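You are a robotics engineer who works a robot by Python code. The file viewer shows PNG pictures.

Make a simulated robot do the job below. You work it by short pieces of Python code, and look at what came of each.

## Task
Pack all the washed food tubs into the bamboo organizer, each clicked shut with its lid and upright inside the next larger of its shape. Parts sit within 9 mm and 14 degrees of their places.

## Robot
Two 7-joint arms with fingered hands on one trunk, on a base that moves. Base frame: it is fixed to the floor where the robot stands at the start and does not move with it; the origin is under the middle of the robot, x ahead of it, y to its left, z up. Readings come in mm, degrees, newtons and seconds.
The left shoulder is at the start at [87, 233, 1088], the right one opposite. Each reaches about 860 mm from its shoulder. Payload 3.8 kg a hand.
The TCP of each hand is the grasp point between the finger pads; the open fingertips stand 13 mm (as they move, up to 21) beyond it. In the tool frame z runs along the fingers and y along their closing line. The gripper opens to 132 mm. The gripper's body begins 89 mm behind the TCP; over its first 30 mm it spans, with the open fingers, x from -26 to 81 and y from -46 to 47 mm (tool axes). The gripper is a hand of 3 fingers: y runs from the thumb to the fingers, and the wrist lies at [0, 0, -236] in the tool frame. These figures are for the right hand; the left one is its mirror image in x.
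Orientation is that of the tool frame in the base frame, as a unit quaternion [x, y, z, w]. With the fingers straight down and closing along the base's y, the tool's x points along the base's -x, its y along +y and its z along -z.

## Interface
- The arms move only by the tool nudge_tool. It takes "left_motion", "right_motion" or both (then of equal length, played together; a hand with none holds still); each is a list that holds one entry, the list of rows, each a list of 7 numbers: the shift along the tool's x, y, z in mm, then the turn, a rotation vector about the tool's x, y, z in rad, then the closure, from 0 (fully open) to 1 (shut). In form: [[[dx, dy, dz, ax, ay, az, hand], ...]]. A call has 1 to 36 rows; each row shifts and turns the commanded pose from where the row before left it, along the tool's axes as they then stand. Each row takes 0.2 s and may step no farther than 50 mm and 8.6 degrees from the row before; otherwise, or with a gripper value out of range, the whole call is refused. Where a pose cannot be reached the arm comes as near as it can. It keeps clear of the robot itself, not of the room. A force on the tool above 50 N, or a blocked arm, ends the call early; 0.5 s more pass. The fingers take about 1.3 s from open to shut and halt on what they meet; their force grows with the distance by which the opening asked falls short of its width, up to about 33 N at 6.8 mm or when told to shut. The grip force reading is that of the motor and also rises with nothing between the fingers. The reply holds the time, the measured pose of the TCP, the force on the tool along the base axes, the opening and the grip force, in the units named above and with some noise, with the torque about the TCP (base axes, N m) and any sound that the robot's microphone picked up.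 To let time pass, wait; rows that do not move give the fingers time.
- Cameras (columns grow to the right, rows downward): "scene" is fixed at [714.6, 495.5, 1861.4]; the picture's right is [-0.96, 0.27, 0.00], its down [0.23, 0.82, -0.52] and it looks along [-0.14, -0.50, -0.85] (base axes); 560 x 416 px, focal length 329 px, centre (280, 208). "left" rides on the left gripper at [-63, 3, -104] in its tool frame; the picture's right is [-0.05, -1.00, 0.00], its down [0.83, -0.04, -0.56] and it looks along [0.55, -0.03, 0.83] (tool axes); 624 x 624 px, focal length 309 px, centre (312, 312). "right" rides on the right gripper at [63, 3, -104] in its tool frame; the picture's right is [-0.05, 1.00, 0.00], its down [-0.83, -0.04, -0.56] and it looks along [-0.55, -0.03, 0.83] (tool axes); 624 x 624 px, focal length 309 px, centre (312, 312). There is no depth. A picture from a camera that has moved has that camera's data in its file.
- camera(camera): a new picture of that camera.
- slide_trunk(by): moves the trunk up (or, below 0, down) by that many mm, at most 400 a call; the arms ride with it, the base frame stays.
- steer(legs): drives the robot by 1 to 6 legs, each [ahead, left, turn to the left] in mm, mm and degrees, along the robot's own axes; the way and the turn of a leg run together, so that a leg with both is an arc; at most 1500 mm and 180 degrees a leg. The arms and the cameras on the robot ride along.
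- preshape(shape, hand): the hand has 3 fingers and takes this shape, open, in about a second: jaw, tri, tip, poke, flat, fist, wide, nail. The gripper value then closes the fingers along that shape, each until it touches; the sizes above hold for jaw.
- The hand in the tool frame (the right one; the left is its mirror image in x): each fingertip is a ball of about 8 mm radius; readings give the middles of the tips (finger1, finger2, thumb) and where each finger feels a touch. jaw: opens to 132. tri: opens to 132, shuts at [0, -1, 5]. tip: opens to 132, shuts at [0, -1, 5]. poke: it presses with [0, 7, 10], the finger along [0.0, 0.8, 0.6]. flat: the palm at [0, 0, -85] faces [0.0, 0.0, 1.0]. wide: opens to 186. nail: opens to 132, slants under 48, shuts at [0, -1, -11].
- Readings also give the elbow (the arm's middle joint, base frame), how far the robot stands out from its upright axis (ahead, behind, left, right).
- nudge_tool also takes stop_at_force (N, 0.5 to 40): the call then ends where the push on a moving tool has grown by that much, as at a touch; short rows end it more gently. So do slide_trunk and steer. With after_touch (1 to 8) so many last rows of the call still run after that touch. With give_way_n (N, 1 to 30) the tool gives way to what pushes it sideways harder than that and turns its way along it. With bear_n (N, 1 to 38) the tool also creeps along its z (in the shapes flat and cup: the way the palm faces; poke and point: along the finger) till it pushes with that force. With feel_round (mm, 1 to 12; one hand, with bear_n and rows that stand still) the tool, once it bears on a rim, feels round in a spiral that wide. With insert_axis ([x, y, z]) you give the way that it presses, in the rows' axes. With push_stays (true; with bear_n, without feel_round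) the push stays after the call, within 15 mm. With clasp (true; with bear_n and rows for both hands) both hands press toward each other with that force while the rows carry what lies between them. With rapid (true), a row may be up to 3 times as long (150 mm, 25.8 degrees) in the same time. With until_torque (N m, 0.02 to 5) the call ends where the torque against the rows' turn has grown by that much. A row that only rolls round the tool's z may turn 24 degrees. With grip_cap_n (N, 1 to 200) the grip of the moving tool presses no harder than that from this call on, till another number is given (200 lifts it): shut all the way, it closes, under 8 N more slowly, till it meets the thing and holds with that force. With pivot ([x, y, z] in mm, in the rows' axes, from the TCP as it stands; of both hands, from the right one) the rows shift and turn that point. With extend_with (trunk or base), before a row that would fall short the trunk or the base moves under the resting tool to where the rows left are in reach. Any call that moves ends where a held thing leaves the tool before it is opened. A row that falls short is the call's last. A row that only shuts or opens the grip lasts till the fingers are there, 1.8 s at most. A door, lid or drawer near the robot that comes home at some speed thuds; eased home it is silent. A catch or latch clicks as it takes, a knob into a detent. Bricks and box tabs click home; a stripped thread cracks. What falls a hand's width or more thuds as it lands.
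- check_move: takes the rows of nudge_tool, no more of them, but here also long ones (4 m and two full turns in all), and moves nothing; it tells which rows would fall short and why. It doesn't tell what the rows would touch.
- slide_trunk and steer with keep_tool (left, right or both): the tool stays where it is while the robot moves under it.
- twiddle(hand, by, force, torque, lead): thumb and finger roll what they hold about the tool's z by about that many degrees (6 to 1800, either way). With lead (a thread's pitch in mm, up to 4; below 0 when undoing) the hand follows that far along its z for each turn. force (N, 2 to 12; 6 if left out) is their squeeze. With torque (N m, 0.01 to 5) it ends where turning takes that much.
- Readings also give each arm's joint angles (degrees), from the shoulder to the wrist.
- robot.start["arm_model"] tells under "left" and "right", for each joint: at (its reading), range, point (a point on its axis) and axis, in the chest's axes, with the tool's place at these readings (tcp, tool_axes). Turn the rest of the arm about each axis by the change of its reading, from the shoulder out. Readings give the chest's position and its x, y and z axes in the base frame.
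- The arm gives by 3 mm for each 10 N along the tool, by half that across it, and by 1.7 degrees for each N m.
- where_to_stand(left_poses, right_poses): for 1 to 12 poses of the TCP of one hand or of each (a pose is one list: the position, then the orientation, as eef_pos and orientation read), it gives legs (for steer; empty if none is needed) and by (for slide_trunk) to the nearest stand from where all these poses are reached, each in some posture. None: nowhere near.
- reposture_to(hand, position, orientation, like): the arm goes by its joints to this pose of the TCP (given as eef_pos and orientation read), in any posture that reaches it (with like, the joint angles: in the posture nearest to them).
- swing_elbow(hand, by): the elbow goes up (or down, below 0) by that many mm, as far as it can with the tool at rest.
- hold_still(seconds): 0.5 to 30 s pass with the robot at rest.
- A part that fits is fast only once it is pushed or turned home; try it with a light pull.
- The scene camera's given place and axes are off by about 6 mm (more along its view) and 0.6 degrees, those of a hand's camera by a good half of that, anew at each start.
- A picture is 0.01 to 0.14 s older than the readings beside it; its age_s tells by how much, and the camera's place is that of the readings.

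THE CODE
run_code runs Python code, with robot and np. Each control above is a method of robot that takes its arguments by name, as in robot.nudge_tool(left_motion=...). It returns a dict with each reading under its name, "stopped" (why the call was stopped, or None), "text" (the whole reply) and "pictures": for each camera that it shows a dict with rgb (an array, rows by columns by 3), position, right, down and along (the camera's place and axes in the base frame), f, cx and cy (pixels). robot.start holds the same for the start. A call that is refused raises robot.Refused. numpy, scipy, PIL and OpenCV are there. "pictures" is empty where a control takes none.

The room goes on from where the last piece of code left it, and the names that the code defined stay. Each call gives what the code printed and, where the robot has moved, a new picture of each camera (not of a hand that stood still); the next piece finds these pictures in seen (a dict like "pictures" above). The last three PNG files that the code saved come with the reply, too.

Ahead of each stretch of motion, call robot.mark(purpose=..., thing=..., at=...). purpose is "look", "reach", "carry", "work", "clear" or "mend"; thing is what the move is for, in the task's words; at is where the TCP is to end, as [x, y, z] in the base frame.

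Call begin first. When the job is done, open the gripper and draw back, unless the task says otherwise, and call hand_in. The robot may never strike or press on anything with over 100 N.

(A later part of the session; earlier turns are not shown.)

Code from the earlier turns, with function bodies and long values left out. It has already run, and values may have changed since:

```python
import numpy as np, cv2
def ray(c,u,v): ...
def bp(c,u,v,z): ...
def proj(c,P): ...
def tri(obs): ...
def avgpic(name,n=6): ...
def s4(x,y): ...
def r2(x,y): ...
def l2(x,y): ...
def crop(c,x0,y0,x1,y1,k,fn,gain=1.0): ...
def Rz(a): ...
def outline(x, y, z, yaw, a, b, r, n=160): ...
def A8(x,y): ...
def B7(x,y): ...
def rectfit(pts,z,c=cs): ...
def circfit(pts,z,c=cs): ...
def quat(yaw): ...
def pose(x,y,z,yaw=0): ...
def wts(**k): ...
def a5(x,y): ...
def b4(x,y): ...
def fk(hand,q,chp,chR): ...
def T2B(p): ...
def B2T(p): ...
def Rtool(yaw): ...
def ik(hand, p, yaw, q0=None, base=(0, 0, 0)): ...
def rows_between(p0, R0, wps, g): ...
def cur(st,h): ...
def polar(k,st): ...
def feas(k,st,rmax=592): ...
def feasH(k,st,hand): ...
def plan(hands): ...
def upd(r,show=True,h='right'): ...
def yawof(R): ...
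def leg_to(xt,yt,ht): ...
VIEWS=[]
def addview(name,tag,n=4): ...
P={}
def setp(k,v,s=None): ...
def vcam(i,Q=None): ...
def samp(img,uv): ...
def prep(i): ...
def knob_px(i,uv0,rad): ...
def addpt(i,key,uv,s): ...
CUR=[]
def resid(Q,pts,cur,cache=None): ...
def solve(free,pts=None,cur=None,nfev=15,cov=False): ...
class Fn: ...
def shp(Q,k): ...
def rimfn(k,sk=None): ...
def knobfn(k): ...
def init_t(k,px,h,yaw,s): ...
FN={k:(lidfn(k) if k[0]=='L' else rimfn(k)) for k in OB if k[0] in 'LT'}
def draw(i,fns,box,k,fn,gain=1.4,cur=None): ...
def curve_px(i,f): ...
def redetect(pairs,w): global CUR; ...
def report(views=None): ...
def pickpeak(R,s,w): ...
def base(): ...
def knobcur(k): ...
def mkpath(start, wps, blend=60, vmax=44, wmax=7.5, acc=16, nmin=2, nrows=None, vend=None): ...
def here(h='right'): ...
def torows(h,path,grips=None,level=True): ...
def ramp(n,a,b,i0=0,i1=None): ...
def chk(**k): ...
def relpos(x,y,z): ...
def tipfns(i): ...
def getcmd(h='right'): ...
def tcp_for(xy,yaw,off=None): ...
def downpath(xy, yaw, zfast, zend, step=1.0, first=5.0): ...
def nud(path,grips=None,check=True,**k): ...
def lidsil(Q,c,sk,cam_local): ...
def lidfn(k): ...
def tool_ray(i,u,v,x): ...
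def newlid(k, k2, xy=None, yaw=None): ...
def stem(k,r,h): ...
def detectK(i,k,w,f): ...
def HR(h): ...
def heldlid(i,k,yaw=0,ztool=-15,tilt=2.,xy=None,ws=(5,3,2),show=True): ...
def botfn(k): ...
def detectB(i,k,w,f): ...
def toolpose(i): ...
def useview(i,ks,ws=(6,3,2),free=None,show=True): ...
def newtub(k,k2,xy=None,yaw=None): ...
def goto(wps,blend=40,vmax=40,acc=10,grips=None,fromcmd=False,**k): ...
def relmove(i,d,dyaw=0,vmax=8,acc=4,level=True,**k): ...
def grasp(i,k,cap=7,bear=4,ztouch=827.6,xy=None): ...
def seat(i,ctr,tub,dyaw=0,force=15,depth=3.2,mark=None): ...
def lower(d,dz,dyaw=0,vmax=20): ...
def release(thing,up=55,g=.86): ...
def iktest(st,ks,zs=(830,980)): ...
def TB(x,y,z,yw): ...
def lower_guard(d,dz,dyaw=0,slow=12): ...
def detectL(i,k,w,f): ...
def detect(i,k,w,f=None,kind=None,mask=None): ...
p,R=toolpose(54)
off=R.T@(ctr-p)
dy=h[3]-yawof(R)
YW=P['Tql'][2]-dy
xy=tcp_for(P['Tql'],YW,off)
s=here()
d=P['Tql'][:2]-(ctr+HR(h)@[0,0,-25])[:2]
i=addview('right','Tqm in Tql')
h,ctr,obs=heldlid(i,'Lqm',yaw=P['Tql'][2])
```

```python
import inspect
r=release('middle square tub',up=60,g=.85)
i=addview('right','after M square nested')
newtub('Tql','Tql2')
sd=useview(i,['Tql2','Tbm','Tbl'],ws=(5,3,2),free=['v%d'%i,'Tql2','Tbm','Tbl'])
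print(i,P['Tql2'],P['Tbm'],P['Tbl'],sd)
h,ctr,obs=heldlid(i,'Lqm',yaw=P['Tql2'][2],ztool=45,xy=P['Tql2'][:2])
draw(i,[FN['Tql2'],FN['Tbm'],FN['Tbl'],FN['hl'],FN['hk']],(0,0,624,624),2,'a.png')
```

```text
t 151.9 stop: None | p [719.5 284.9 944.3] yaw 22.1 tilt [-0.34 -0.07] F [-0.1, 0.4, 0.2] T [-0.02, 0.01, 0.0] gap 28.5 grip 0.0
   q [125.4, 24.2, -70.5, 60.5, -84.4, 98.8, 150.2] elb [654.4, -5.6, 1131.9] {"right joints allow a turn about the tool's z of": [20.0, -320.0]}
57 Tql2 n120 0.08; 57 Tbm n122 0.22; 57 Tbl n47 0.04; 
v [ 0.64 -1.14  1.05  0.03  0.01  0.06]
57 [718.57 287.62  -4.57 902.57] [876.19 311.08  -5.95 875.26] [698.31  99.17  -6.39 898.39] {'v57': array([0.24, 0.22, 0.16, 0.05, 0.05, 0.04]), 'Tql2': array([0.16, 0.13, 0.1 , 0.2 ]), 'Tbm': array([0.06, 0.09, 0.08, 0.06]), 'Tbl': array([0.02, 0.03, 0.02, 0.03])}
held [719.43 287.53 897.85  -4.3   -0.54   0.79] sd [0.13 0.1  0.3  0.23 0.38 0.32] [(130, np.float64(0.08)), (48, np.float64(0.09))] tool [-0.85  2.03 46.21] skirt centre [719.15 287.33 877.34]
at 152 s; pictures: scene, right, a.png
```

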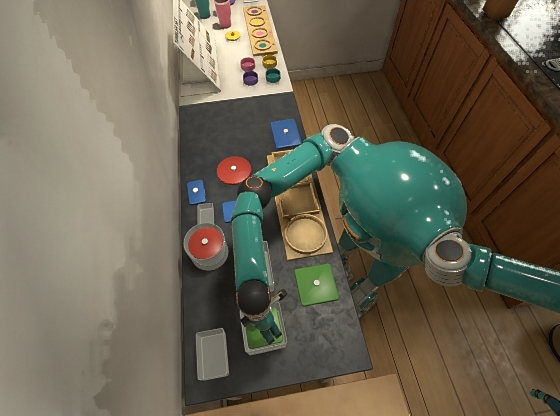

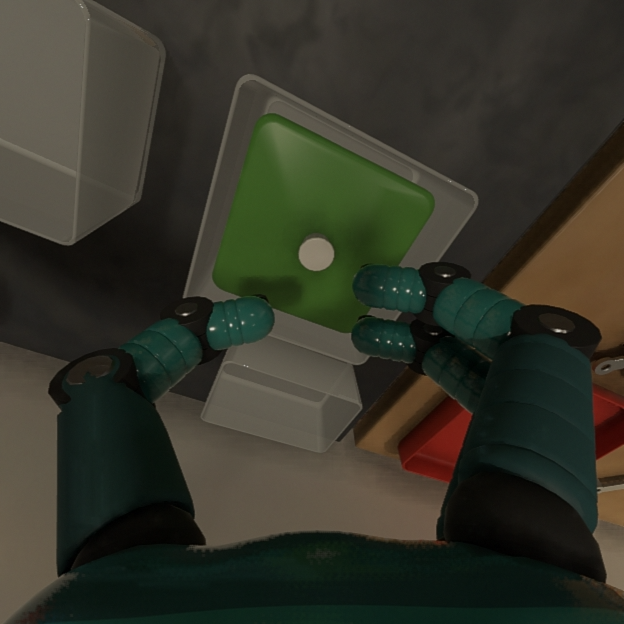

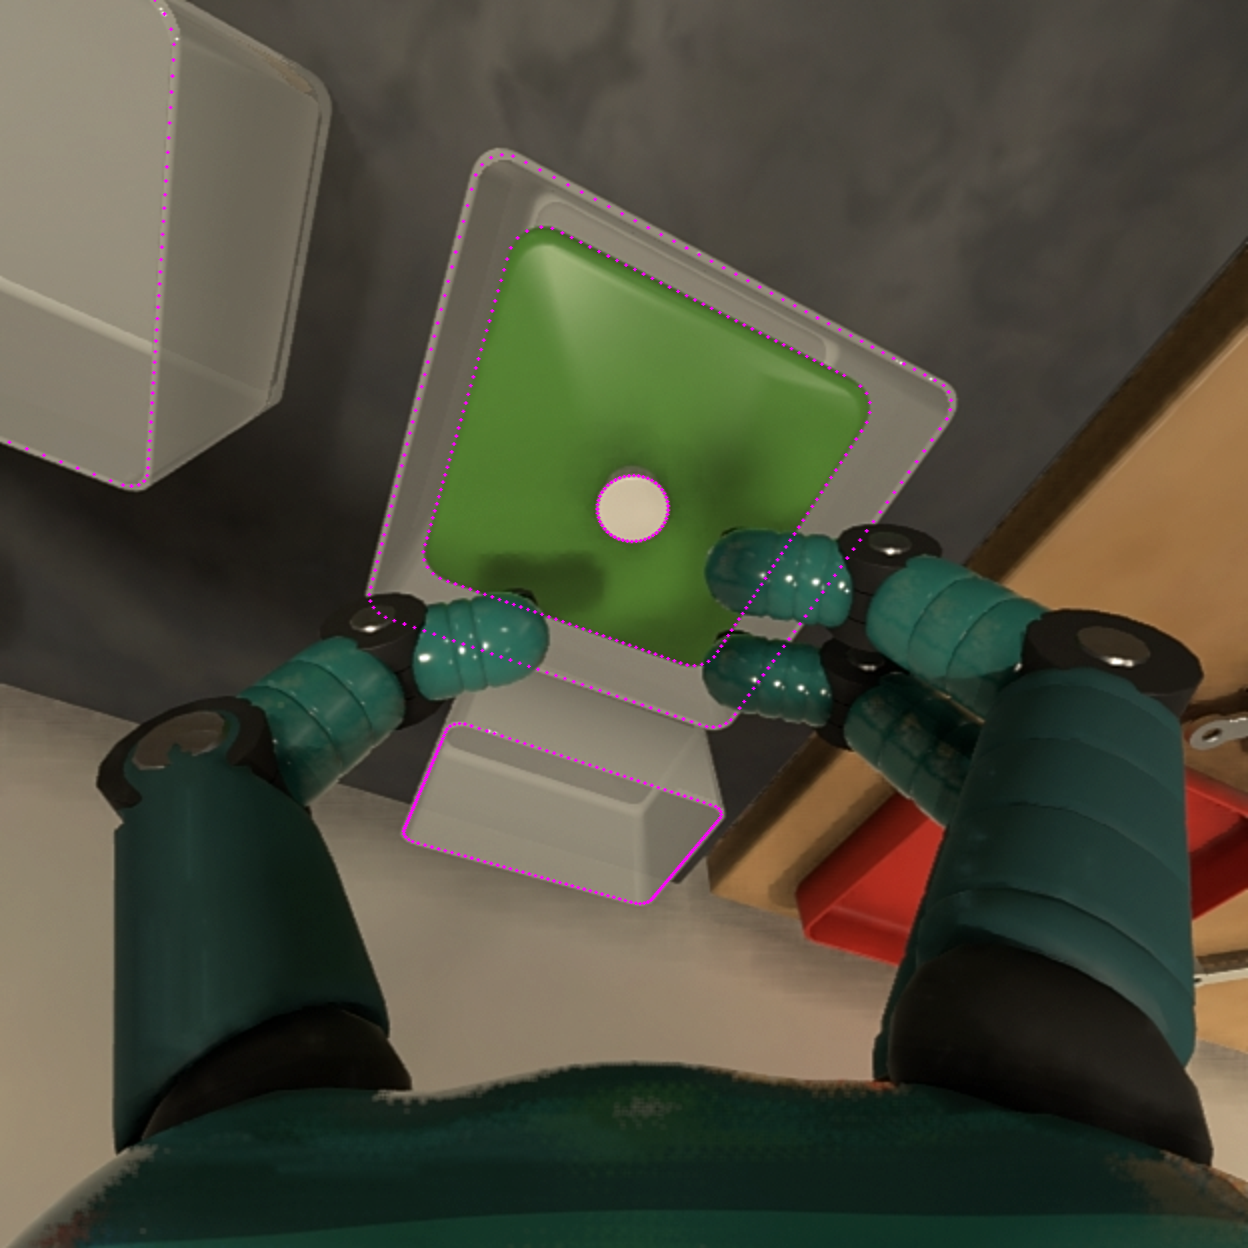

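```python
YW=-2.;xy=tcp_for(P['Lbs'],YW)
print(polar(B2T((*xy,0)),(206.9,73.2,23.9)))
robot.mark(purpose='reach',thing='small oblong lid',at=[float(xy[0]),float(xy[1]),828.])
r=goto([(745,120,962,14),(790,-120,962,2),(xy[0],xy[1],925,YW),(xy[0],xy[1],848,YW)],blend=[80,70,45],vmax=46,acc=12)
i=addview('right','hover Lbs')
sd=useview(i,['Lbs','Kbs','Tbs','Bbs'],ws=(4,2),free=['v%d'%i,'Lbs','Tbs'])
print(i,P['Lbs'],P['Tbs'],sd)
draw(i,[FN[k] for k in ['Lbs','Kbs','Tbs','Bbs','Trl2','Lbm','Lrl']],(0,0,624,624),2,'a.png')
```

```text
(np.float64(499.5309137106415), np.float64(-32.59119473618996))
t 156.0 stop: None | p [ 838.3 -283.4  848.3] yaw -1.8 tilt [-0.11  0.23] F [-0.1, -0.4, 0.8] T [0.0, -0.01, 0.0] gap 28.3 grip 0.0
   q [88.5, 98.2, -69.2, 86.3, -78.2, 80.5, 119.9] elb [564.4, -395.6, 1125.9] {"right joints allow a turn about the tool's z of": [50.0, -290.0]}
   rows 18 aim [ 839.86 -280.92  848.     -2.  ] tips [[11.8, 22.3, -11.0], [-11.9, 23.4, -11.6], [0.0, -24.5, -12.2]]
58 Lbs n100 0.24; 58 Kbs n39 0.22; 58 Tbs n59 0.18; 58 Bbs n43 0.17; 
v [-1.2   0.01 -0.32 -0.03 -0.   -0.11]
58 [ 839.88 -279.6    -2.12] [ 820.6  -149.88   -8.4   852.63] {'v58': array([0.16, 0.14, 0.16, 0.06, 0.05, 0.04]), 'Lbs': array([0.04, 0.04, 0.11]), 'Tbs': array([0.04, 0.05, 0.07, 0.07])}
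at 156 s; pictures: scene, right, a.png
```

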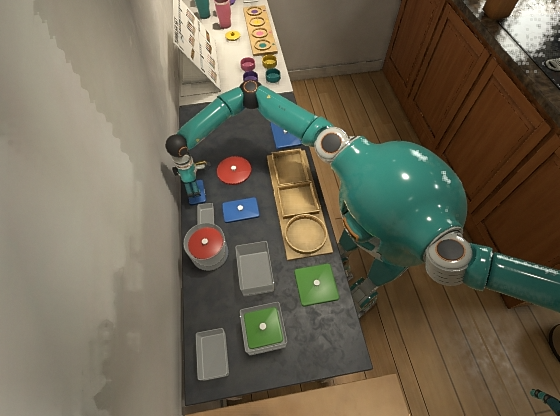

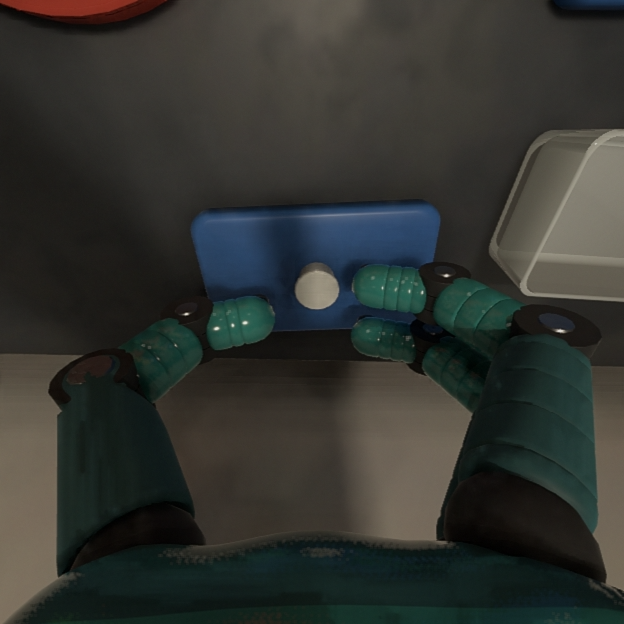

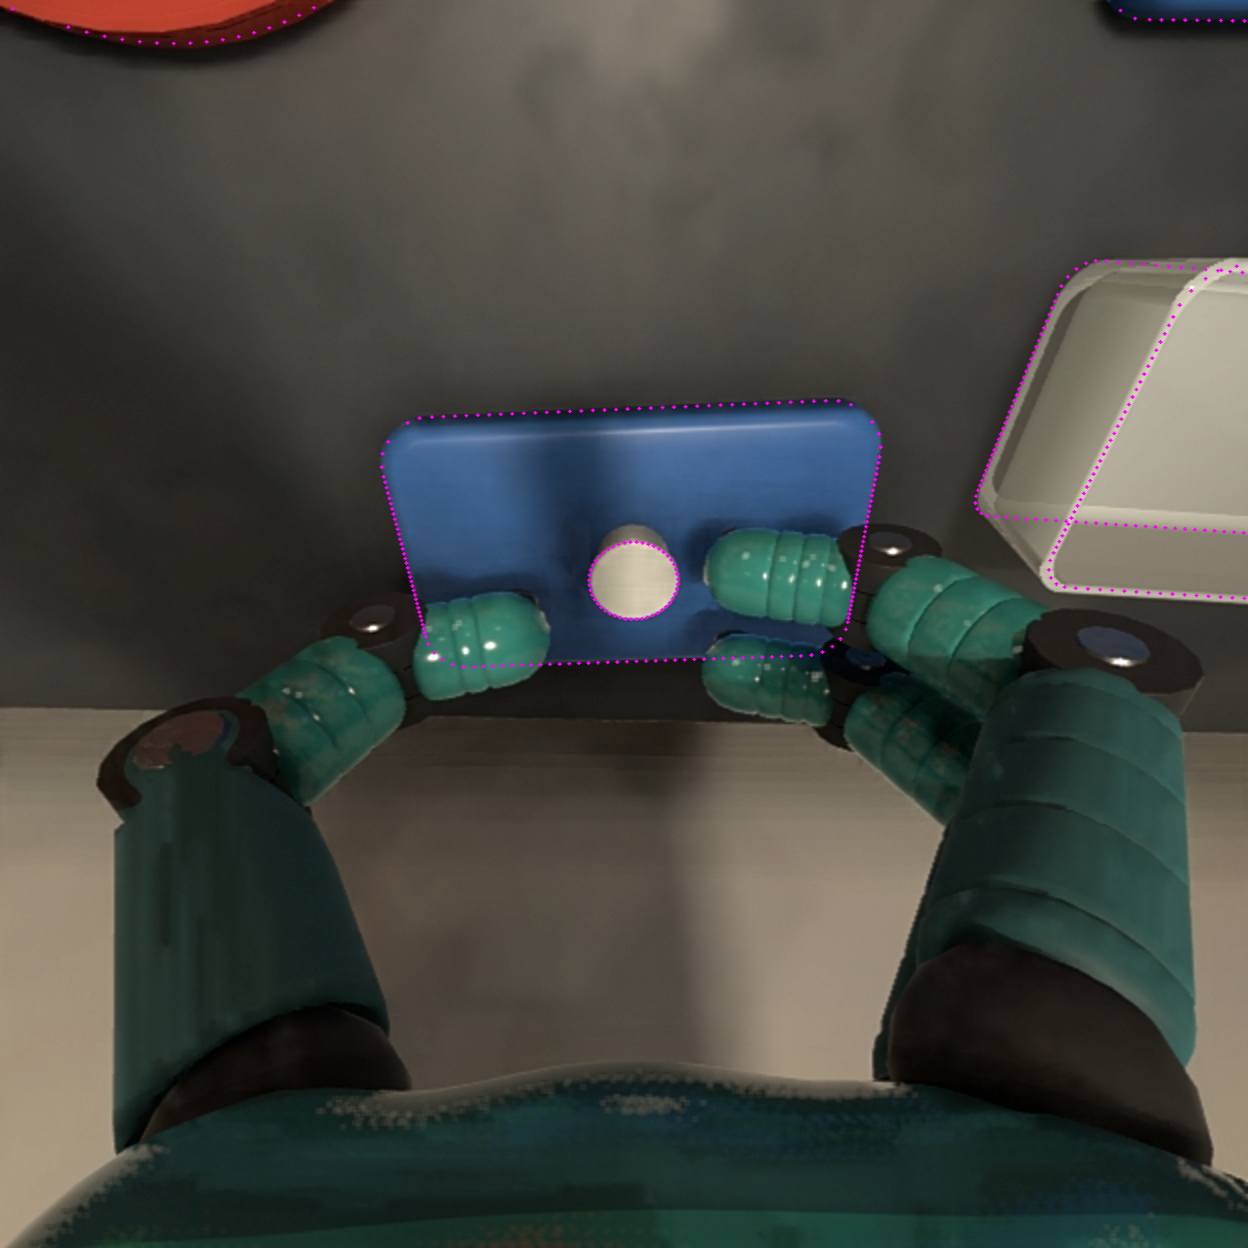

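```python
j,off,dy=grasp(i,'Lbs',cap=8);print(j,off,dy)
draw(j,[FN['hl'],FN['hk'],FN['Tbs']],(112,112,624,462),2,'a.png')
```

```text
t 157.1 stop: None | p [ 838.7 -281.5  829.9] yaw -1.7 tilt [ 0.22 -0.35] F [0.4, 0.3, 1.0] T [-0.01, -0.05, -0.01] gap 28.3 grip 0.0
   q [87.0, 97.4, -69.8, 86.8, -79.5, 78.2, 120.9] elb [570.4, -395.2, 1123.8] {"right joints allow a turn about the tool's z of": [50.0, -290.0]}
t 159.5 stop: None | p [ 840.  -281.8  825. ] yaw -1.7 tilt [ 0.22 -0.35] F [0.4, -0.4, 3.3] T [-0.04, 0.03, 0.0] gap 7.7 grip 8.0
   q [86.4, 97.1, -69.9, 86.7, -79.6, 77.6, 120.9] elb [570.2, -397.7, 1120.4] {'left_mean force': [0.13, 0.07, 0.0], 'right_mean force': [0.18, 0.12, 2.17], 'right_touch': [[9.0, 6.0, -7.2], [-6.8, 2.6, -13.8], [0.8, -11.8, -11.1]], "right joints allow a turn about the tool's z of": [50.0, -290.0]}
   tips [[12.0, 8.9, -10.8], [-12.0, 7.5, -12.5], [-1.3, -18.4, -12.0]]
held [ 840.85 -278.47  840.4    -1.46   -0.04    0.36] sd [0.23 1.11 1.49 0.45 1.24 1.7 ] [(51, np.float64(0.21))] tool [ -0.25   0.61 -13.86] skirt centre [ 840.72 -278.49  819.88]
59 [-0.03  0.72  6.66] 0.26060103188706085
at 160 s; pictures: scene, right, a.png
```

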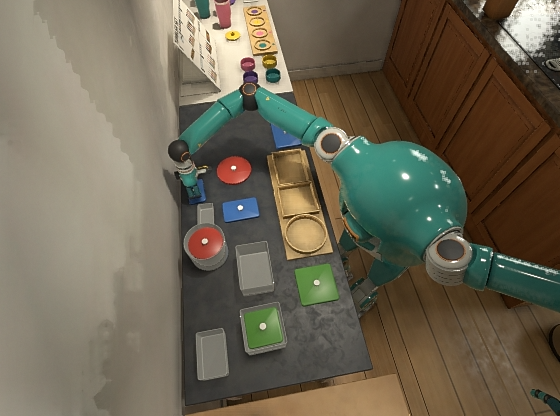

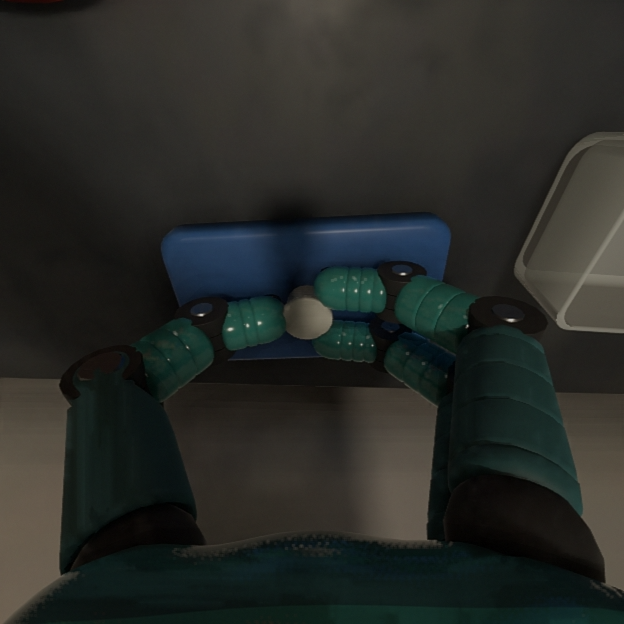

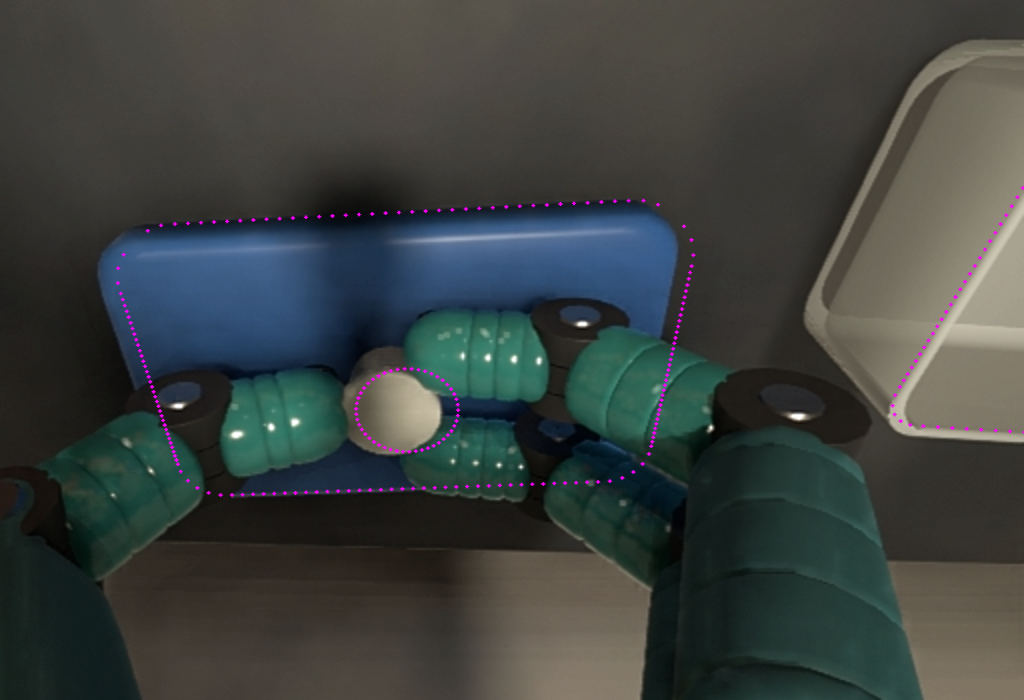

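```python
p,R=toolpose(j)
h,ctr,obs=heldlid(j,'Lbs',yaw=P['Lbs'][2],xy=(p+R@[0,-2.8,-14])[:2],ztool=-14.5)
off=R.T@(ctr-p);dy=h[3]-yawof(R);print(off,dy)
draw(j,[FN['hl'],FN['hk'],FN['Tbs']],(112,112,624,462),2,'a.png')
```

```text
held [ 840.48 -281.57  841.6    -1.49   -0.18    0.79] sd [0.13 0.08 0.19 0.23 0.24 0.34] [(86, np.float64(0.21)), (10, np.float64(0.07))] tool [  0.02  -2.5  -15.05] skirt centre [ 840.2  -281.63  821.08]
[ 0.38 -2.45  5.47] 0.22989127095941742
at 160 s; pictures: a.png
```

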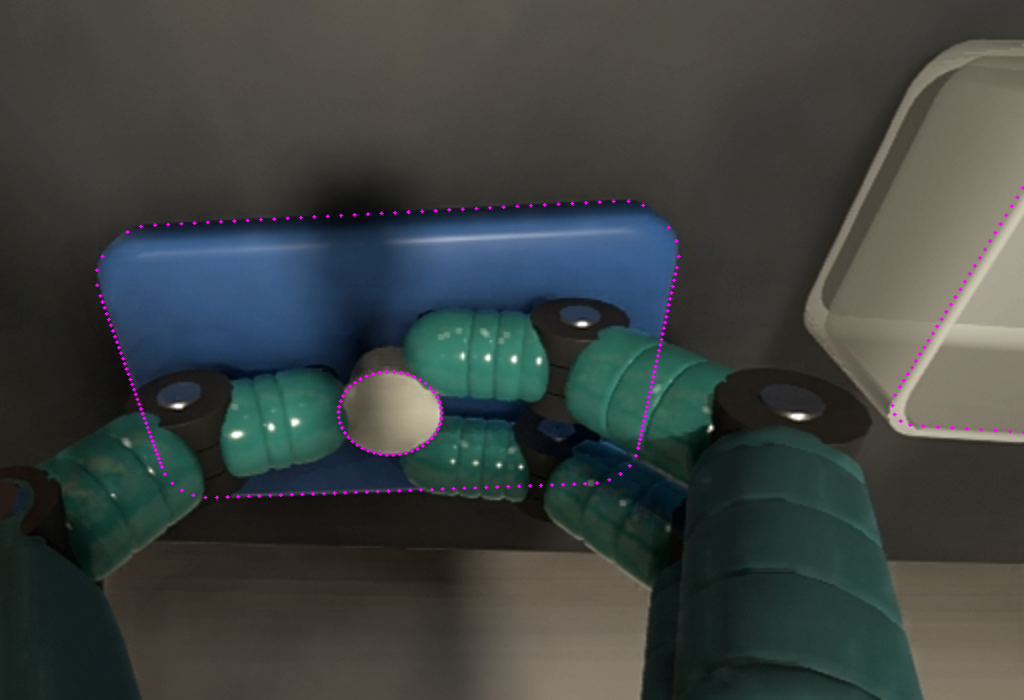

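```python
YW=P['Tbs'][2]-dy;xy=tcp_for(P['Tbs'],YW,off);s=here()
robot.mark(purpose='carry',thing='small oblong lid',at=[float(xy[0]),float(xy[1]),856.])
r=goto([(s[0],s[1],878,s[3]),(xy[0],xy[1],878,YW),(xy[0],xy[1],870,YW)],blend=[22,15],vmax=36,acc=7,fromcmd=True)
i=addview('right','Lbs over Tbs')
sd=useview(i,['Tbs','Bbs','Trl2'],ws=(4,2),free=['v%d'%i,'Tbs']);print(P['Tbs'],sd)
p,R=toolpose(i)
h,ctr,obs=heldlid(i,'Lbs',yaw=YW+dy,xy=(p+R@[0,-2.5,-15])[:2])
print('d',P['Tbs'][[0,1,3]]-ctr,P['Tbs'][2]-h[3])
draw(i,[FN[k] for k in ['hl','hk','Tbs','Bbs','Trl2']],(0,0,624,624),2,'a.png')
```

```text
cmd dz 0.6042964956064907
t 162.2 stop: None | p [ 821.6 -145.9  871.6] yaw -8.8 tilt [-0.11  0.12] F [-0.2, -0.4, -0.4] T [-0.02, 0.01, 0.02] gap 6.3 grip 8.3
   q [94.7, 87.2, -64.2, 96.2, -83.2, 88.4, 149.1] elb [609.7, -356.9, 1109.0] {'right_touch': [[7.7, 4.4, -8.6], [-6.4, 3.9, -12.2], [0.2, -12.1, -10.8]], "right joints allow a turn about the tool's z of": [20.0, -320.0]}
   rows 11 aim [ 821.35 -147.52  870.6    -8.63] tips [[12.0, 8.8, -10.5], [-11.6, 6.5, -11.6], [-1.3, -18.4, -12.0]]
60 Tbs n40 0.07; 60 Bbs n39 0.10; 60 Trl2 n33 0.52; 
v [-0.   -0.43  1.15  0.01 -0.01 -0.04]
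[ 820.59 -149.88   -8.41  852.64] {'v60': array([0.19, 0.12, 0.16, 0.05, 0.06, 0.05]), 'Tbs': array([0.04, 0.03, 0.06, 0.04])}
held [ 822.45 -147.97  883.72   -8.46   -0.21    0.43] sd [0.12 0.13 0.2  0.26 0.31 0.3 ] [(92, np.float64(0.19)), (16, np.float64(0.12))] tool [ -0.06  -2.51 -13.9 ] skirt centre [ 822.3  -148.05  863.2 ]
d [ -1.71  -1.83 -10.57] 0.05191224284683038
at 162 s; pictures: scene, right, a.png
```

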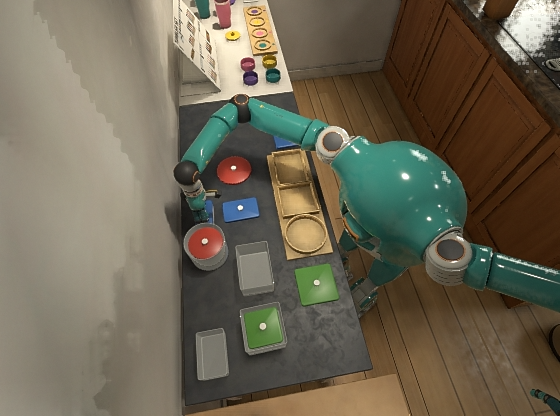

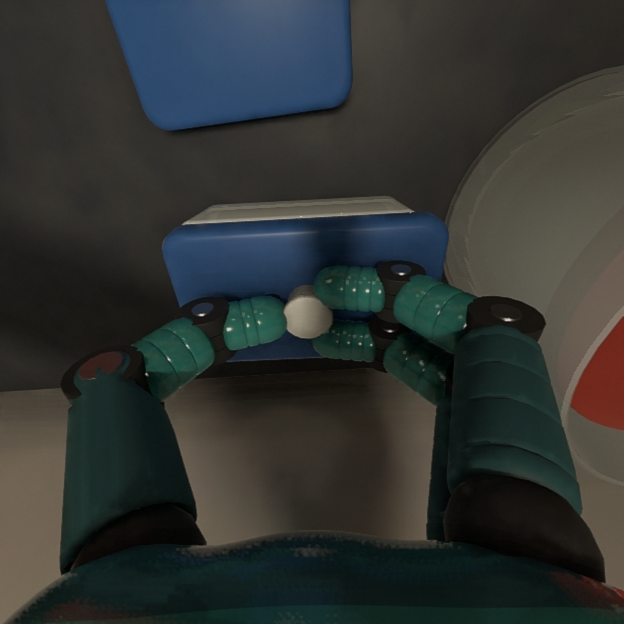

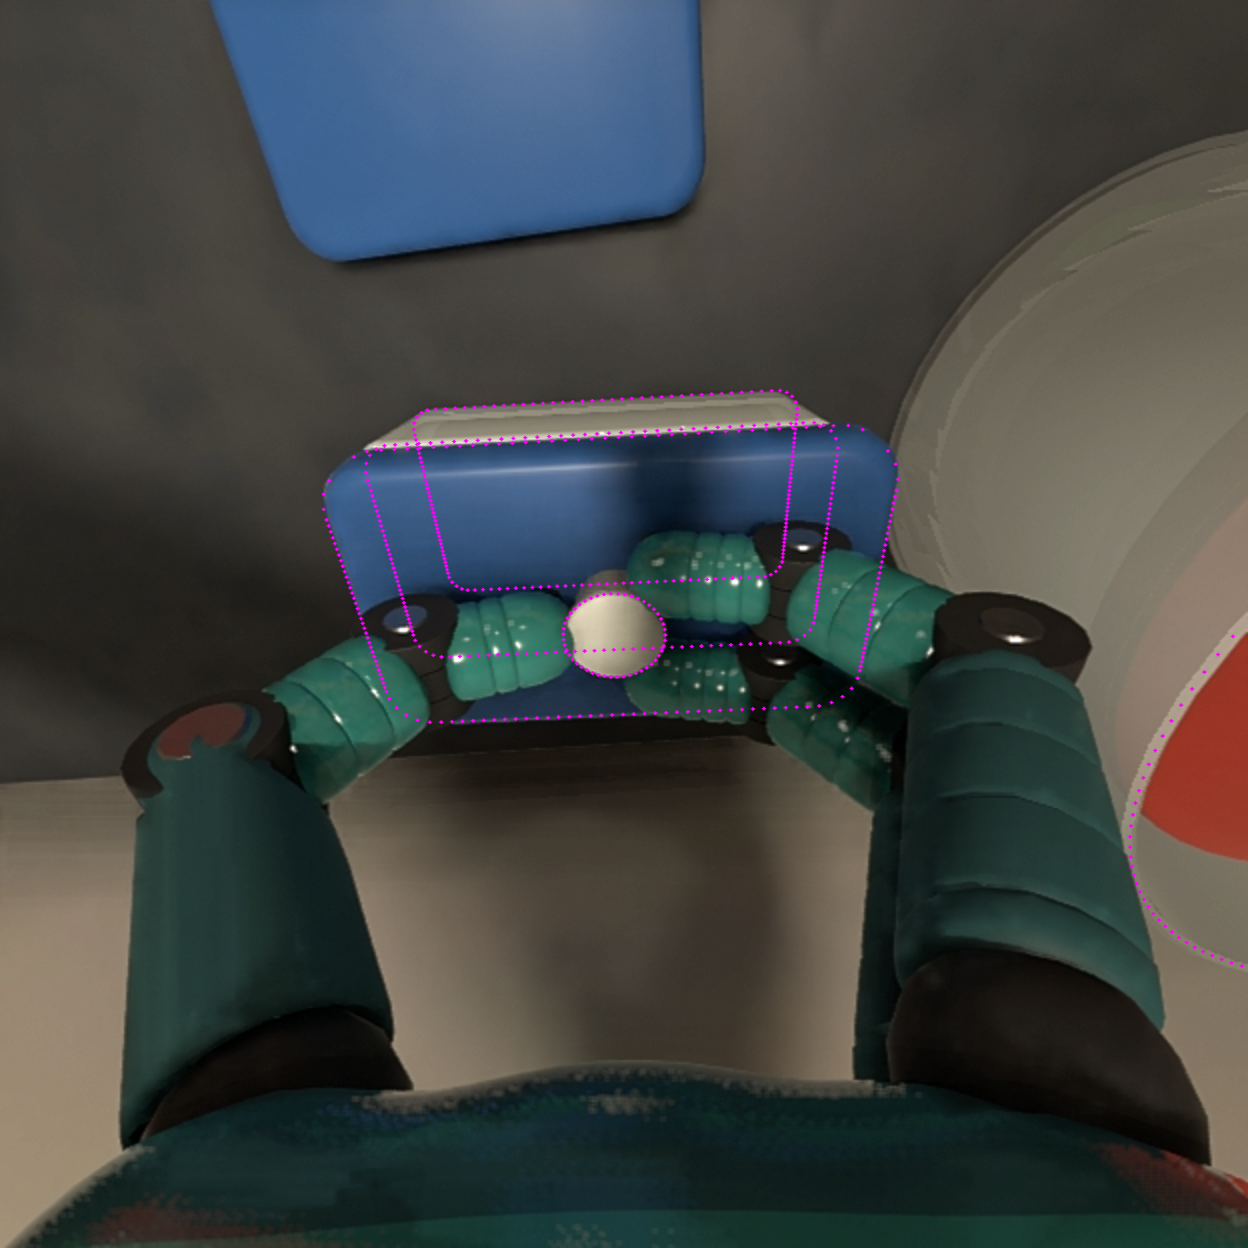

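```python
r=seat(i,ctr,'Tbs',dyaw=P['Tbs'][2]-h[3],mark='small oblong lid')
i=addview('right','Lbs pressed')
sd=useview(i,['Bbs','Trl2'],ws=(4,2),free=['v%d'%i])
p,R=toolpose(i)
h,ctr,obs=heldlid(i,'Lbs',yaw=P['Tbs'][2],xy=(p+R@[0,-2.5,-15])[:2])
print('d',P['Tbs'][[0,1,3]]-ctr,P['Tbs'][2]-h[3]);off=R.T@(ctr-p);dy=h[3]-yawof(R);print(off,dy)
draw(i,[FN[k] for k in ['hl','hk','Bbs','Trl2']],(0,112,624,562),2,'a.png')
```

```text
t 163.4 stop: None | p [ 820.5 -148.3  856.9] yaw -8.8 tilt [-0.22  0.13] F [-1.1, -0.3, 0.0] T [-0.01, 0.01, 0.0] gap 6.3 grip 7.8
   q [94.6, 87.7, -66.9, 97.0, -83.3, 85.7, 149.2] elb [609.9, -360.2, 1113.9] {'right_touch': [[7.8, 4.5, -9.2], [-6.5, 3.5, -12.0], [-0.1, -12.0, -11.0]], "right joints allow a turn about the tool's z of": [20.0, -320.0]}
t 164.6 stop: None | p [ 820.8 -147.7  853.8] yaw -8.8 tilt [0.12 0.11] F [-0.6, -1.2, 15.4] T [0.01, 0.02, 0.01] gap 8.0 grip 7.8
   q [94.1, 87.5, -66.9, 97.0, -83.8, 85.0, 149.3] elb [610.0, -356.9, 1110.5] {'left_mean force': [-0.12, 0.29, 0.06], 'right_mean force': [-0.96, -0.95, 10.82], 'right_touch': [[8.3, 4.8, -6.5], [-9.4, 4.9, -8.2], [1.1, -13.8, -8.8]], "right joints allow a turn about the tool's z of": [20.0, -320.0]}
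   tips [[12.7, 7.7, -11.9], [-11.5, 5.8, -12.6], [-0.7, -19.9, -13.5]]
61 Bbs n39 0.19; 
v [ 0.01  1.47  0.48 -0.05  0.   -0.  ]
held [ 820.66 -148.73  869.5    -8.51    0.43    1.26] sd [0.12 0.13 0.18 0.25 0.29 0.27] [(92, np.float64(0.24)), (15, np.float64(0.14))] tool [ -0.21  -2.99 -15.55] skirt centre [ 820.21 -148.58  848.99]
d [ 0.38 -1.3   3.65] 0.09745055593490015
[ 0.31 -2.95  4.96] 0.32102013241297733
at 165 s; pictures: scene, right, a.png
```

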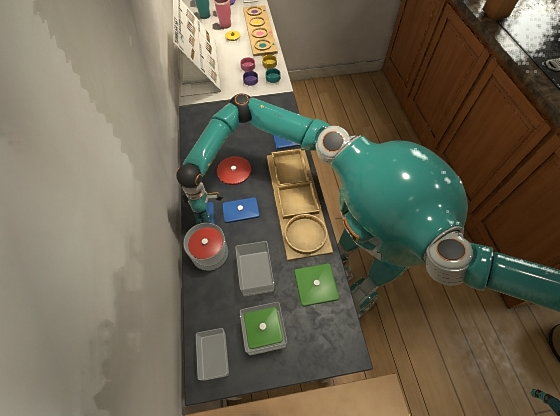

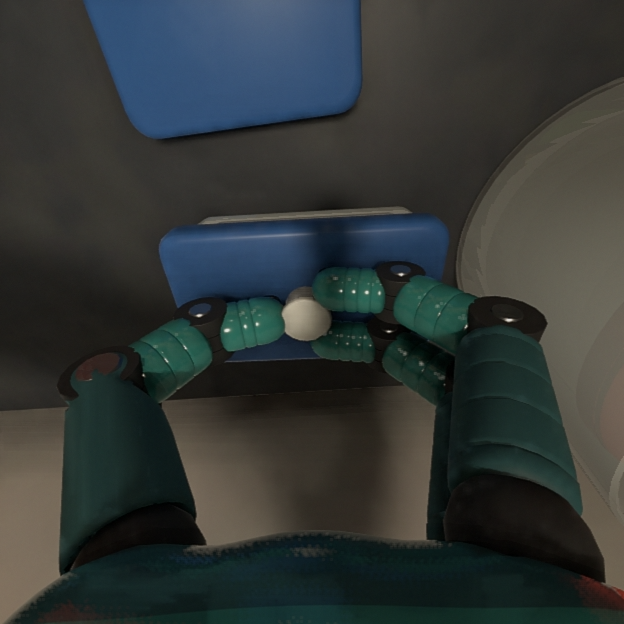

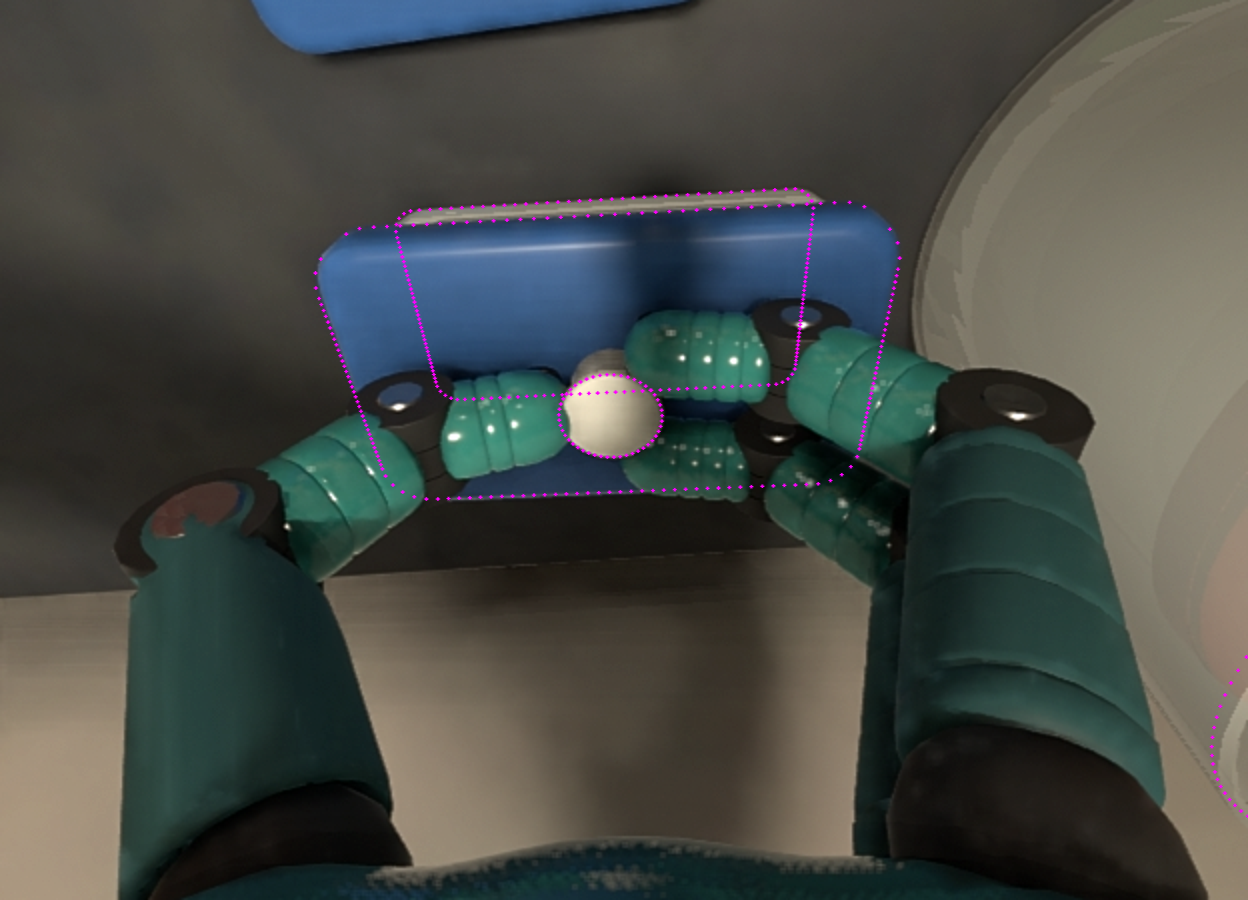

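```python
print(r['text'])
for k,v in enumerate(VIEWS):
    if k>18: print(k,v['tag'],np.round(cur(v['st'],'right')[0],1),v['st'].get('right_contact_force'),v['st'].get('heard'))
```

```text
clock: 164.6
left_eef_pos: [247.9, 674.9, 1072.2]
left_orientation: [0.918, -0.398, 0.001, 0.001]
left_contact_force: [0.3, 0.1, 0.4]
left_mean force: [-0.12, 0.29, 0.06]
left_torque: [0.02, 0.05, 0.02]
left_finger_gap: 131.8
left_grip_force: 0.0
left_shape: jaw
left_fingertips: [[-11.2, 74.1, 4.8], [12.4, 74.0, 4.7], [0.0, -75.1, 4.2]]
left_joint angles: [107.0, 143.1, -64.6, 101.0, -65.1, 110.3, 15.6]
left_elbow: [15.0, 524.0, 1192.9]
right_eef_pos: [820.8, -147.7, 853.8]
right_orientation: [0.077, 0.997, 0.001, 0.001]
right_contact_force: [-0.6, -1.2, 15.4]
right_mean force: [-0.96, -0.95, 10.82]
right_torque: [0.01, 0.02, 0.01]
right_finger_gap: 8.0
right_grip_force: 7.8
right_shape: nail
right_fingertips: [[12.7, 7.7, -11.9], [-11.5, 5.8, -12.6], [-0.7, -19.9, -13.5]]
right_touch: [[8.3, 4.8, -6.5], [-9.4, 4.9, -8.2], [1.1, -13.8, -8.8]]
right_joint angles: [94.1, 87.5, -66.9, 97.0, -83.8, 85.0, 149.3]
right_elbow: [610.0, -356.9, 1110.5]
right joints allow a turn about the tool's z of: [20.0, -320.0]
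trunk travel left (down, up): [-375.0, 107.0]
robot x, y, heading: [213.6, 50.6, 17.7]
stands out: [569.0, 280.0, 665.0, 582.0]
chest position: [248.7, 62.7, 1075.4]
chest axes: [[0.8504, 0.2751, -0.4485], [-0.3081, 0.9514, -0.0005], [0.4265, 0.1386, 0.8938]]
19 lid pressed Trx [ 541.2 -473.6  853.2] [-0.4, -0.7, 12.7] snap
20 Trx over Trs [ 828.7 -400.2  911.9] [-0.5, -0.6, -1.4] snap
21 Trx in Trs [ 825.9 -399.9  869.7] [-0.5, -0.6, 5.0] snap
22 above Trs [ 827.8 -400.3  913.1] [0.6, -0.2, -0.3] snap
23 over Lrs [ 473.2 -654.   852. ] [-0.1, 0.5, 0.4] snap
24 grip Lrs [ 475.6 -656.6  827.2] [0.7, -0.5, 3.3] snap
25 lid over Trs [ 828.5 -397.4  894.2] [0.2, 1.0, 0.7] snap
26 pressed Trs [ 827.9 -394.4  876.1] [-0.9, -1.8, 15.8] snap
27 lift Trs [ 827.7 -397.   888.2] [0.3, 0.3, -0.4] snap
28 Trs over Trm [541.5 333.5 962.1] [-0.2, 0.0, -0.5] snap
29 Trs over Trm [541.5 333.5 962.1] [-0.2, 0.0, -0.5] snap
30 Trs in Trm [542.3 330.9 881.1] [-0.7, 0.2, 1.2] snap
31 above Trm [541.7 331.5 935.1] [-0.3, 0.5, -0.4] snap
32 stand2 [454.6 337.5 935.3] [-1.3, 0.1, 0.4] snap
33 over Lrm [ 727.  -672.4  847.6] [-0.4, 0.1, -0.5] snap
34 grip Lrm [ 726.2 -672.5  826.7] [0.3, -0.2, 2.2] snap
35 lid over Trm [545.  333.3 918.2] [0.4, 0.3, 0.8] snap
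36 lid over Trm [545.  333.3 918.2] [0.4, 0.3, 0.8] snap
37 pressed Trm [543.3 331.1 899. ] [0.6, 0.6, 13.8] snap
38 lift Trm [543.9 329.9 910.9] [0.1, -0.5, -1.6] snap
39 lift Trm [543.9 329.9 910.9] [0.1, -0.5, -1.6] snap
40 Trm over Trl [ 831.1  -16.1 1009.5] [-0.9, 0.3, -1.9] snap
41 Trm in Trl [831.8 -16.2 904.1] [0.4, -0.6, -0.2] snap
42 above Trl [830.4 -18.  962.3] [0.9, -0.6, 0.0] snap
43 stand3 [838.3  46.7 963.1] [-0.8, -0.2, -0.4] snap
44 over Lqs [ 607.4 -666.3  846.5] [0.6, 0.0, -0.2] snap
45 grip Lqs [ 607.4 -667.1  826.1] [0.3, 0.5, 5.1] snap
46 lid over Tqs [632.5 -46.7 882.8] [0.6, -0.2, 0.1] snap
47 pressed Tqs [635.4 -42.5 857. ] [-0.7, -1.7, 13.5] snap
48 Tqs over Tqm [870.1 128.  922.4] [-0.6, 0.1, -1.1] snap
49 Tqs in Tqm [870.1 129.1 861.1] [-0.2, 1.3, 1.0] snap
50 above Tqm [870.1 128.3 942.6] [0.6, 0.2, 0.1] snap
51 over Lqm [ 690.4 -509.4  846.5] [-0.1, -0.1, -0.5] snap
52 grip Lqm [ 690.2 -510.9  826.7] [0.3, 1.3, 4.5] snap
53 lid over Tqm [870.8 130.1 894.9] [0.2, 0.8, -0.6] snap
54 pressed Tqm [870.  128.  879.8] [-0.4, -0.7, 12.6] snap
55 Tqm over Tql [717.3 286.9 972.8] [-0.7, -0.2, -1.8] snap
56 Tqm in Tql [718.7 285.1 886. ] [0.9, 0.8, 1.5] snap
57 after M square nested [719.5 284.9 944.3] [-0.1, 0.4, 0.2] snap
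58 hover Lbs [ 838.3 -283.4  848.3] [-0.1, -0.4, 0.8] snap
59 grip Lbs [ 840.  -281.8  825. ] [0.4, -0.4, 3.3] snap
60 Lbs over Tbs [ 821.6 -145.9  871.6] [-0.2, -0.4, -0.4] snap
61 Lbs pressed [ 820.8 -147.7  853.8] [-0.6, -1.2, 15.4] snap
at 165 s; pictures: none, as the robot has not moved
```

```python
for v,l,t in [(26,'Lrs','Trs2'),(37,'Lrm','Trm2'),(47,'Lqs','Tqs'),(54,'Lqm','Tqm2')]:
    hh,cc,_=heldlid(v,l,yaw=P[t][2],xy=P[t][:2],show=False);print(l,np.round(P[t][[0,1,3]]-cc,2),hh[3:],P[t][2])
crop(VIEWS[61],140,190,470,290,4,'a.png',1.8)
```

```text
Lrs [-0.02 -0.14  5.19] [0.   0.26 0.53] 0.0
Lrm [0.54 1.02 6.54] [ 0.   -0.28  0.05] 0.0
Lqs [ 0.92 -1.33  6.29] [-13.4   -0.3    1.07] -13.886025761377615
Lqm [0.07 0.3  4.87] [ 4.96 -0.32  1.09] 4.867445949551005
at 165 s; pictures: a.png
```

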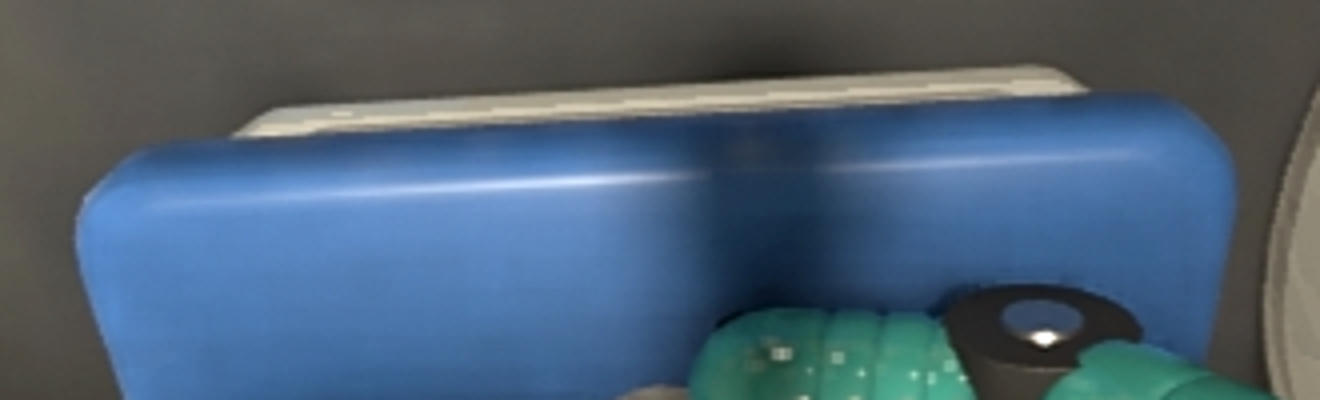

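```python
r=upd(robot.nudge_tool(right_motion=[[[0,0,0,0,0,0,1]]*5],bear_n=22));print(r['right_fingertips'])
i=addview('right','Lbs pressed 2')
sd=useview(i,['Bbs'],ws=(4,2),free=['v%d'%i])
p,R=toolpose(i)
h,ctr,obs=heldlid(i,'Lbs',yaw=P['Tbs'][2],xy=(p+R@[0,-3,-15])[:2])
print('d',P['Tbs'][[0,1,3]]-ctr,P['Tbs'][2]-h[3]);off=R.T@(ctr-p);dy=h[3]-yawof(R);print(off,dy)
draw(i,[FN[k] for k in ['hl','hk','Bbs','Trl2']],(0,112,624,562),2,'a.png')
```

```text
t 165.8 stop: None | p [ 818.8 -147.8  853.3] yaw -8.8 tilt [0.36 0.2 ] F [-1.3, -0.5, 21.9] T [-0.03, 0.09, 0.01] gap 8.6 grip 8.0
   q [93.8, 87.5, -66.8, 97.0, -83.9, 84.6, 149.2] elb [610.8, -360.0, 1109.5] {'left_mean force': [0.35, 0.16, -0.01], 'right_mean force': [-1.52, -0.74, 19.4], 'right_touch': [[10.0, 5.5, -5.9], [-9.9, 5.3, -9.5], [1.0, -14.6, -9.1]], "right joints allow a turn about the tool's z of": [20.0, -320.0], 'heard': 'snap'}
[[12.7, 7.7, -11.9], [-11.5, 5.8, -12.6], [0.0, -18.1, -12.7]]
62 Bbs n37 0.12; 
v [-0.06 -0.46 -0.14  0.01 -0.    0.  ]
held [ 820.81 -147.74  868.11   -8.32    0.48    1.23] sd [0.12 0.13 0.19 0.26 0.29 0.29] [(92, np.float64(0.25)), (15, np.float64(0.18))] tool [ -0.27  -2.68 -15.97] skirt centre [ 820.37 -147.57  847.6 ]
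d [ 0.22 -2.31  5.04] -0.09158533771972088
[ 0.31 -2.67  4.54] 0.5169034807506154
at 166 s; pictures: scene, a.png
```

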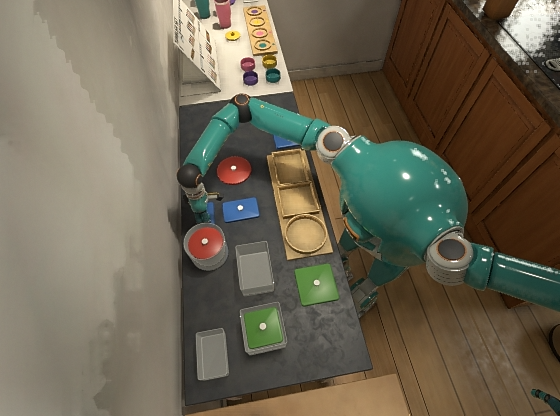

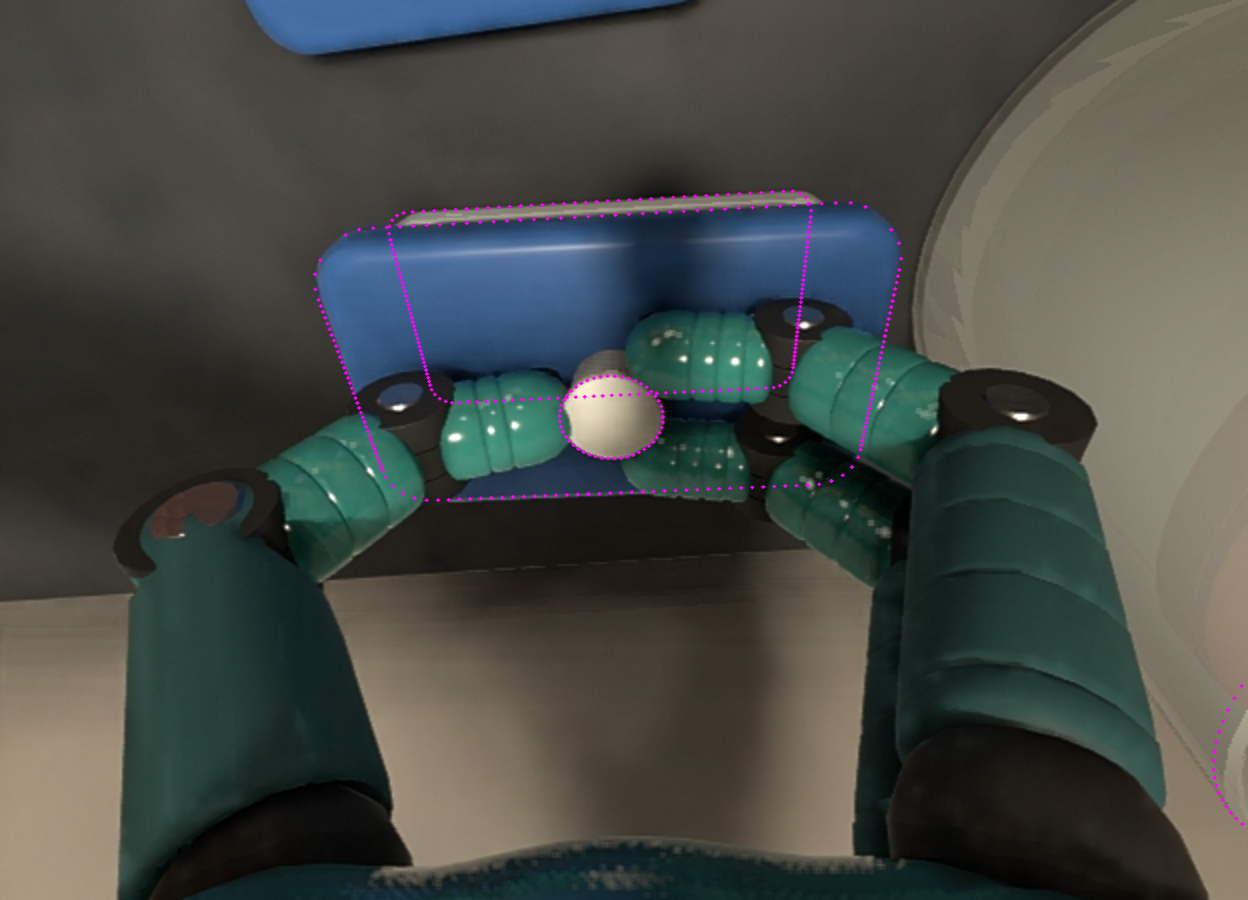

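```python
zs_pressed=ctr[2];tcp_pressed=here()[2]
s=here()
robot.mark(purpose='carry',thing='small oblong tub',at=[876.,313.,857.])
r=goto([(s[0]-2,s[1]-3,900,s[3]),(s[0]-6,s[1]-6,945,s[3]),(s[0]-6,s[1]+25,978,s[3])],blend=[20,25],vmax=30,acc=5,fromcmd=True)
i=addview('right','Tbs lifted')
p,R=toolpose(i)
h,ctr,obs=heldlid(i,'Lbs',yaw=P['Tbs'][2],xy=(p+R@[0,-2.6,-15])[:2]);off=R.T@(ctr-p);dy=h[3]-yawof(R);print(off,dy)
print(leg_to(200,275,20))
```

```text
cmd dz 12.639207723973414
t 168.3 stop: None | p [ 814.4 -122.5  977.8] yaw -8.8 tilt [-0.35 -0.09] F [0.5, 0.0, -0.5] T [-0.01, -0.02, 0.02] gap 6.0 grip 5.0
   q [106.6, 85.0, -60.3, 93.0, -78.9, 103.2, 152.2] elb [622.8, -337.8, 1143.1] {'right_touch': [[7.3, 4.7, -9.6], [-8.6, 3.7, -12.3], [0.6, -10.8, -11.5]], "right joints allow a turn about the tool's z of": [20.0, -320.0]}
   rows 11 aim [ 812.8  -122.8   990.64   -8.83] tips [[12.2, 9.2, -10.6], [-12.1, 7.1, -10.4], [-0.5, -18.3, -12.4]]
held [ 814.65 -123.13  992.74   -9.37   -0.73   -0.54] sd [0.12 0.13 0.18 0.25 0.28 0.28] [(91, np.float64(0.19)), (16, np.float64(0.08))] tool [  0.02  -1.82 -14.52] skirt centre [ 814.84 -123.39  972.22]
[-0.33 -1.99  6.  ] -0.5348849076038462
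[68.9943407259511, 189.6219457380405, -3.8999999999999986]
at 168 s; pictures: scene, right
```

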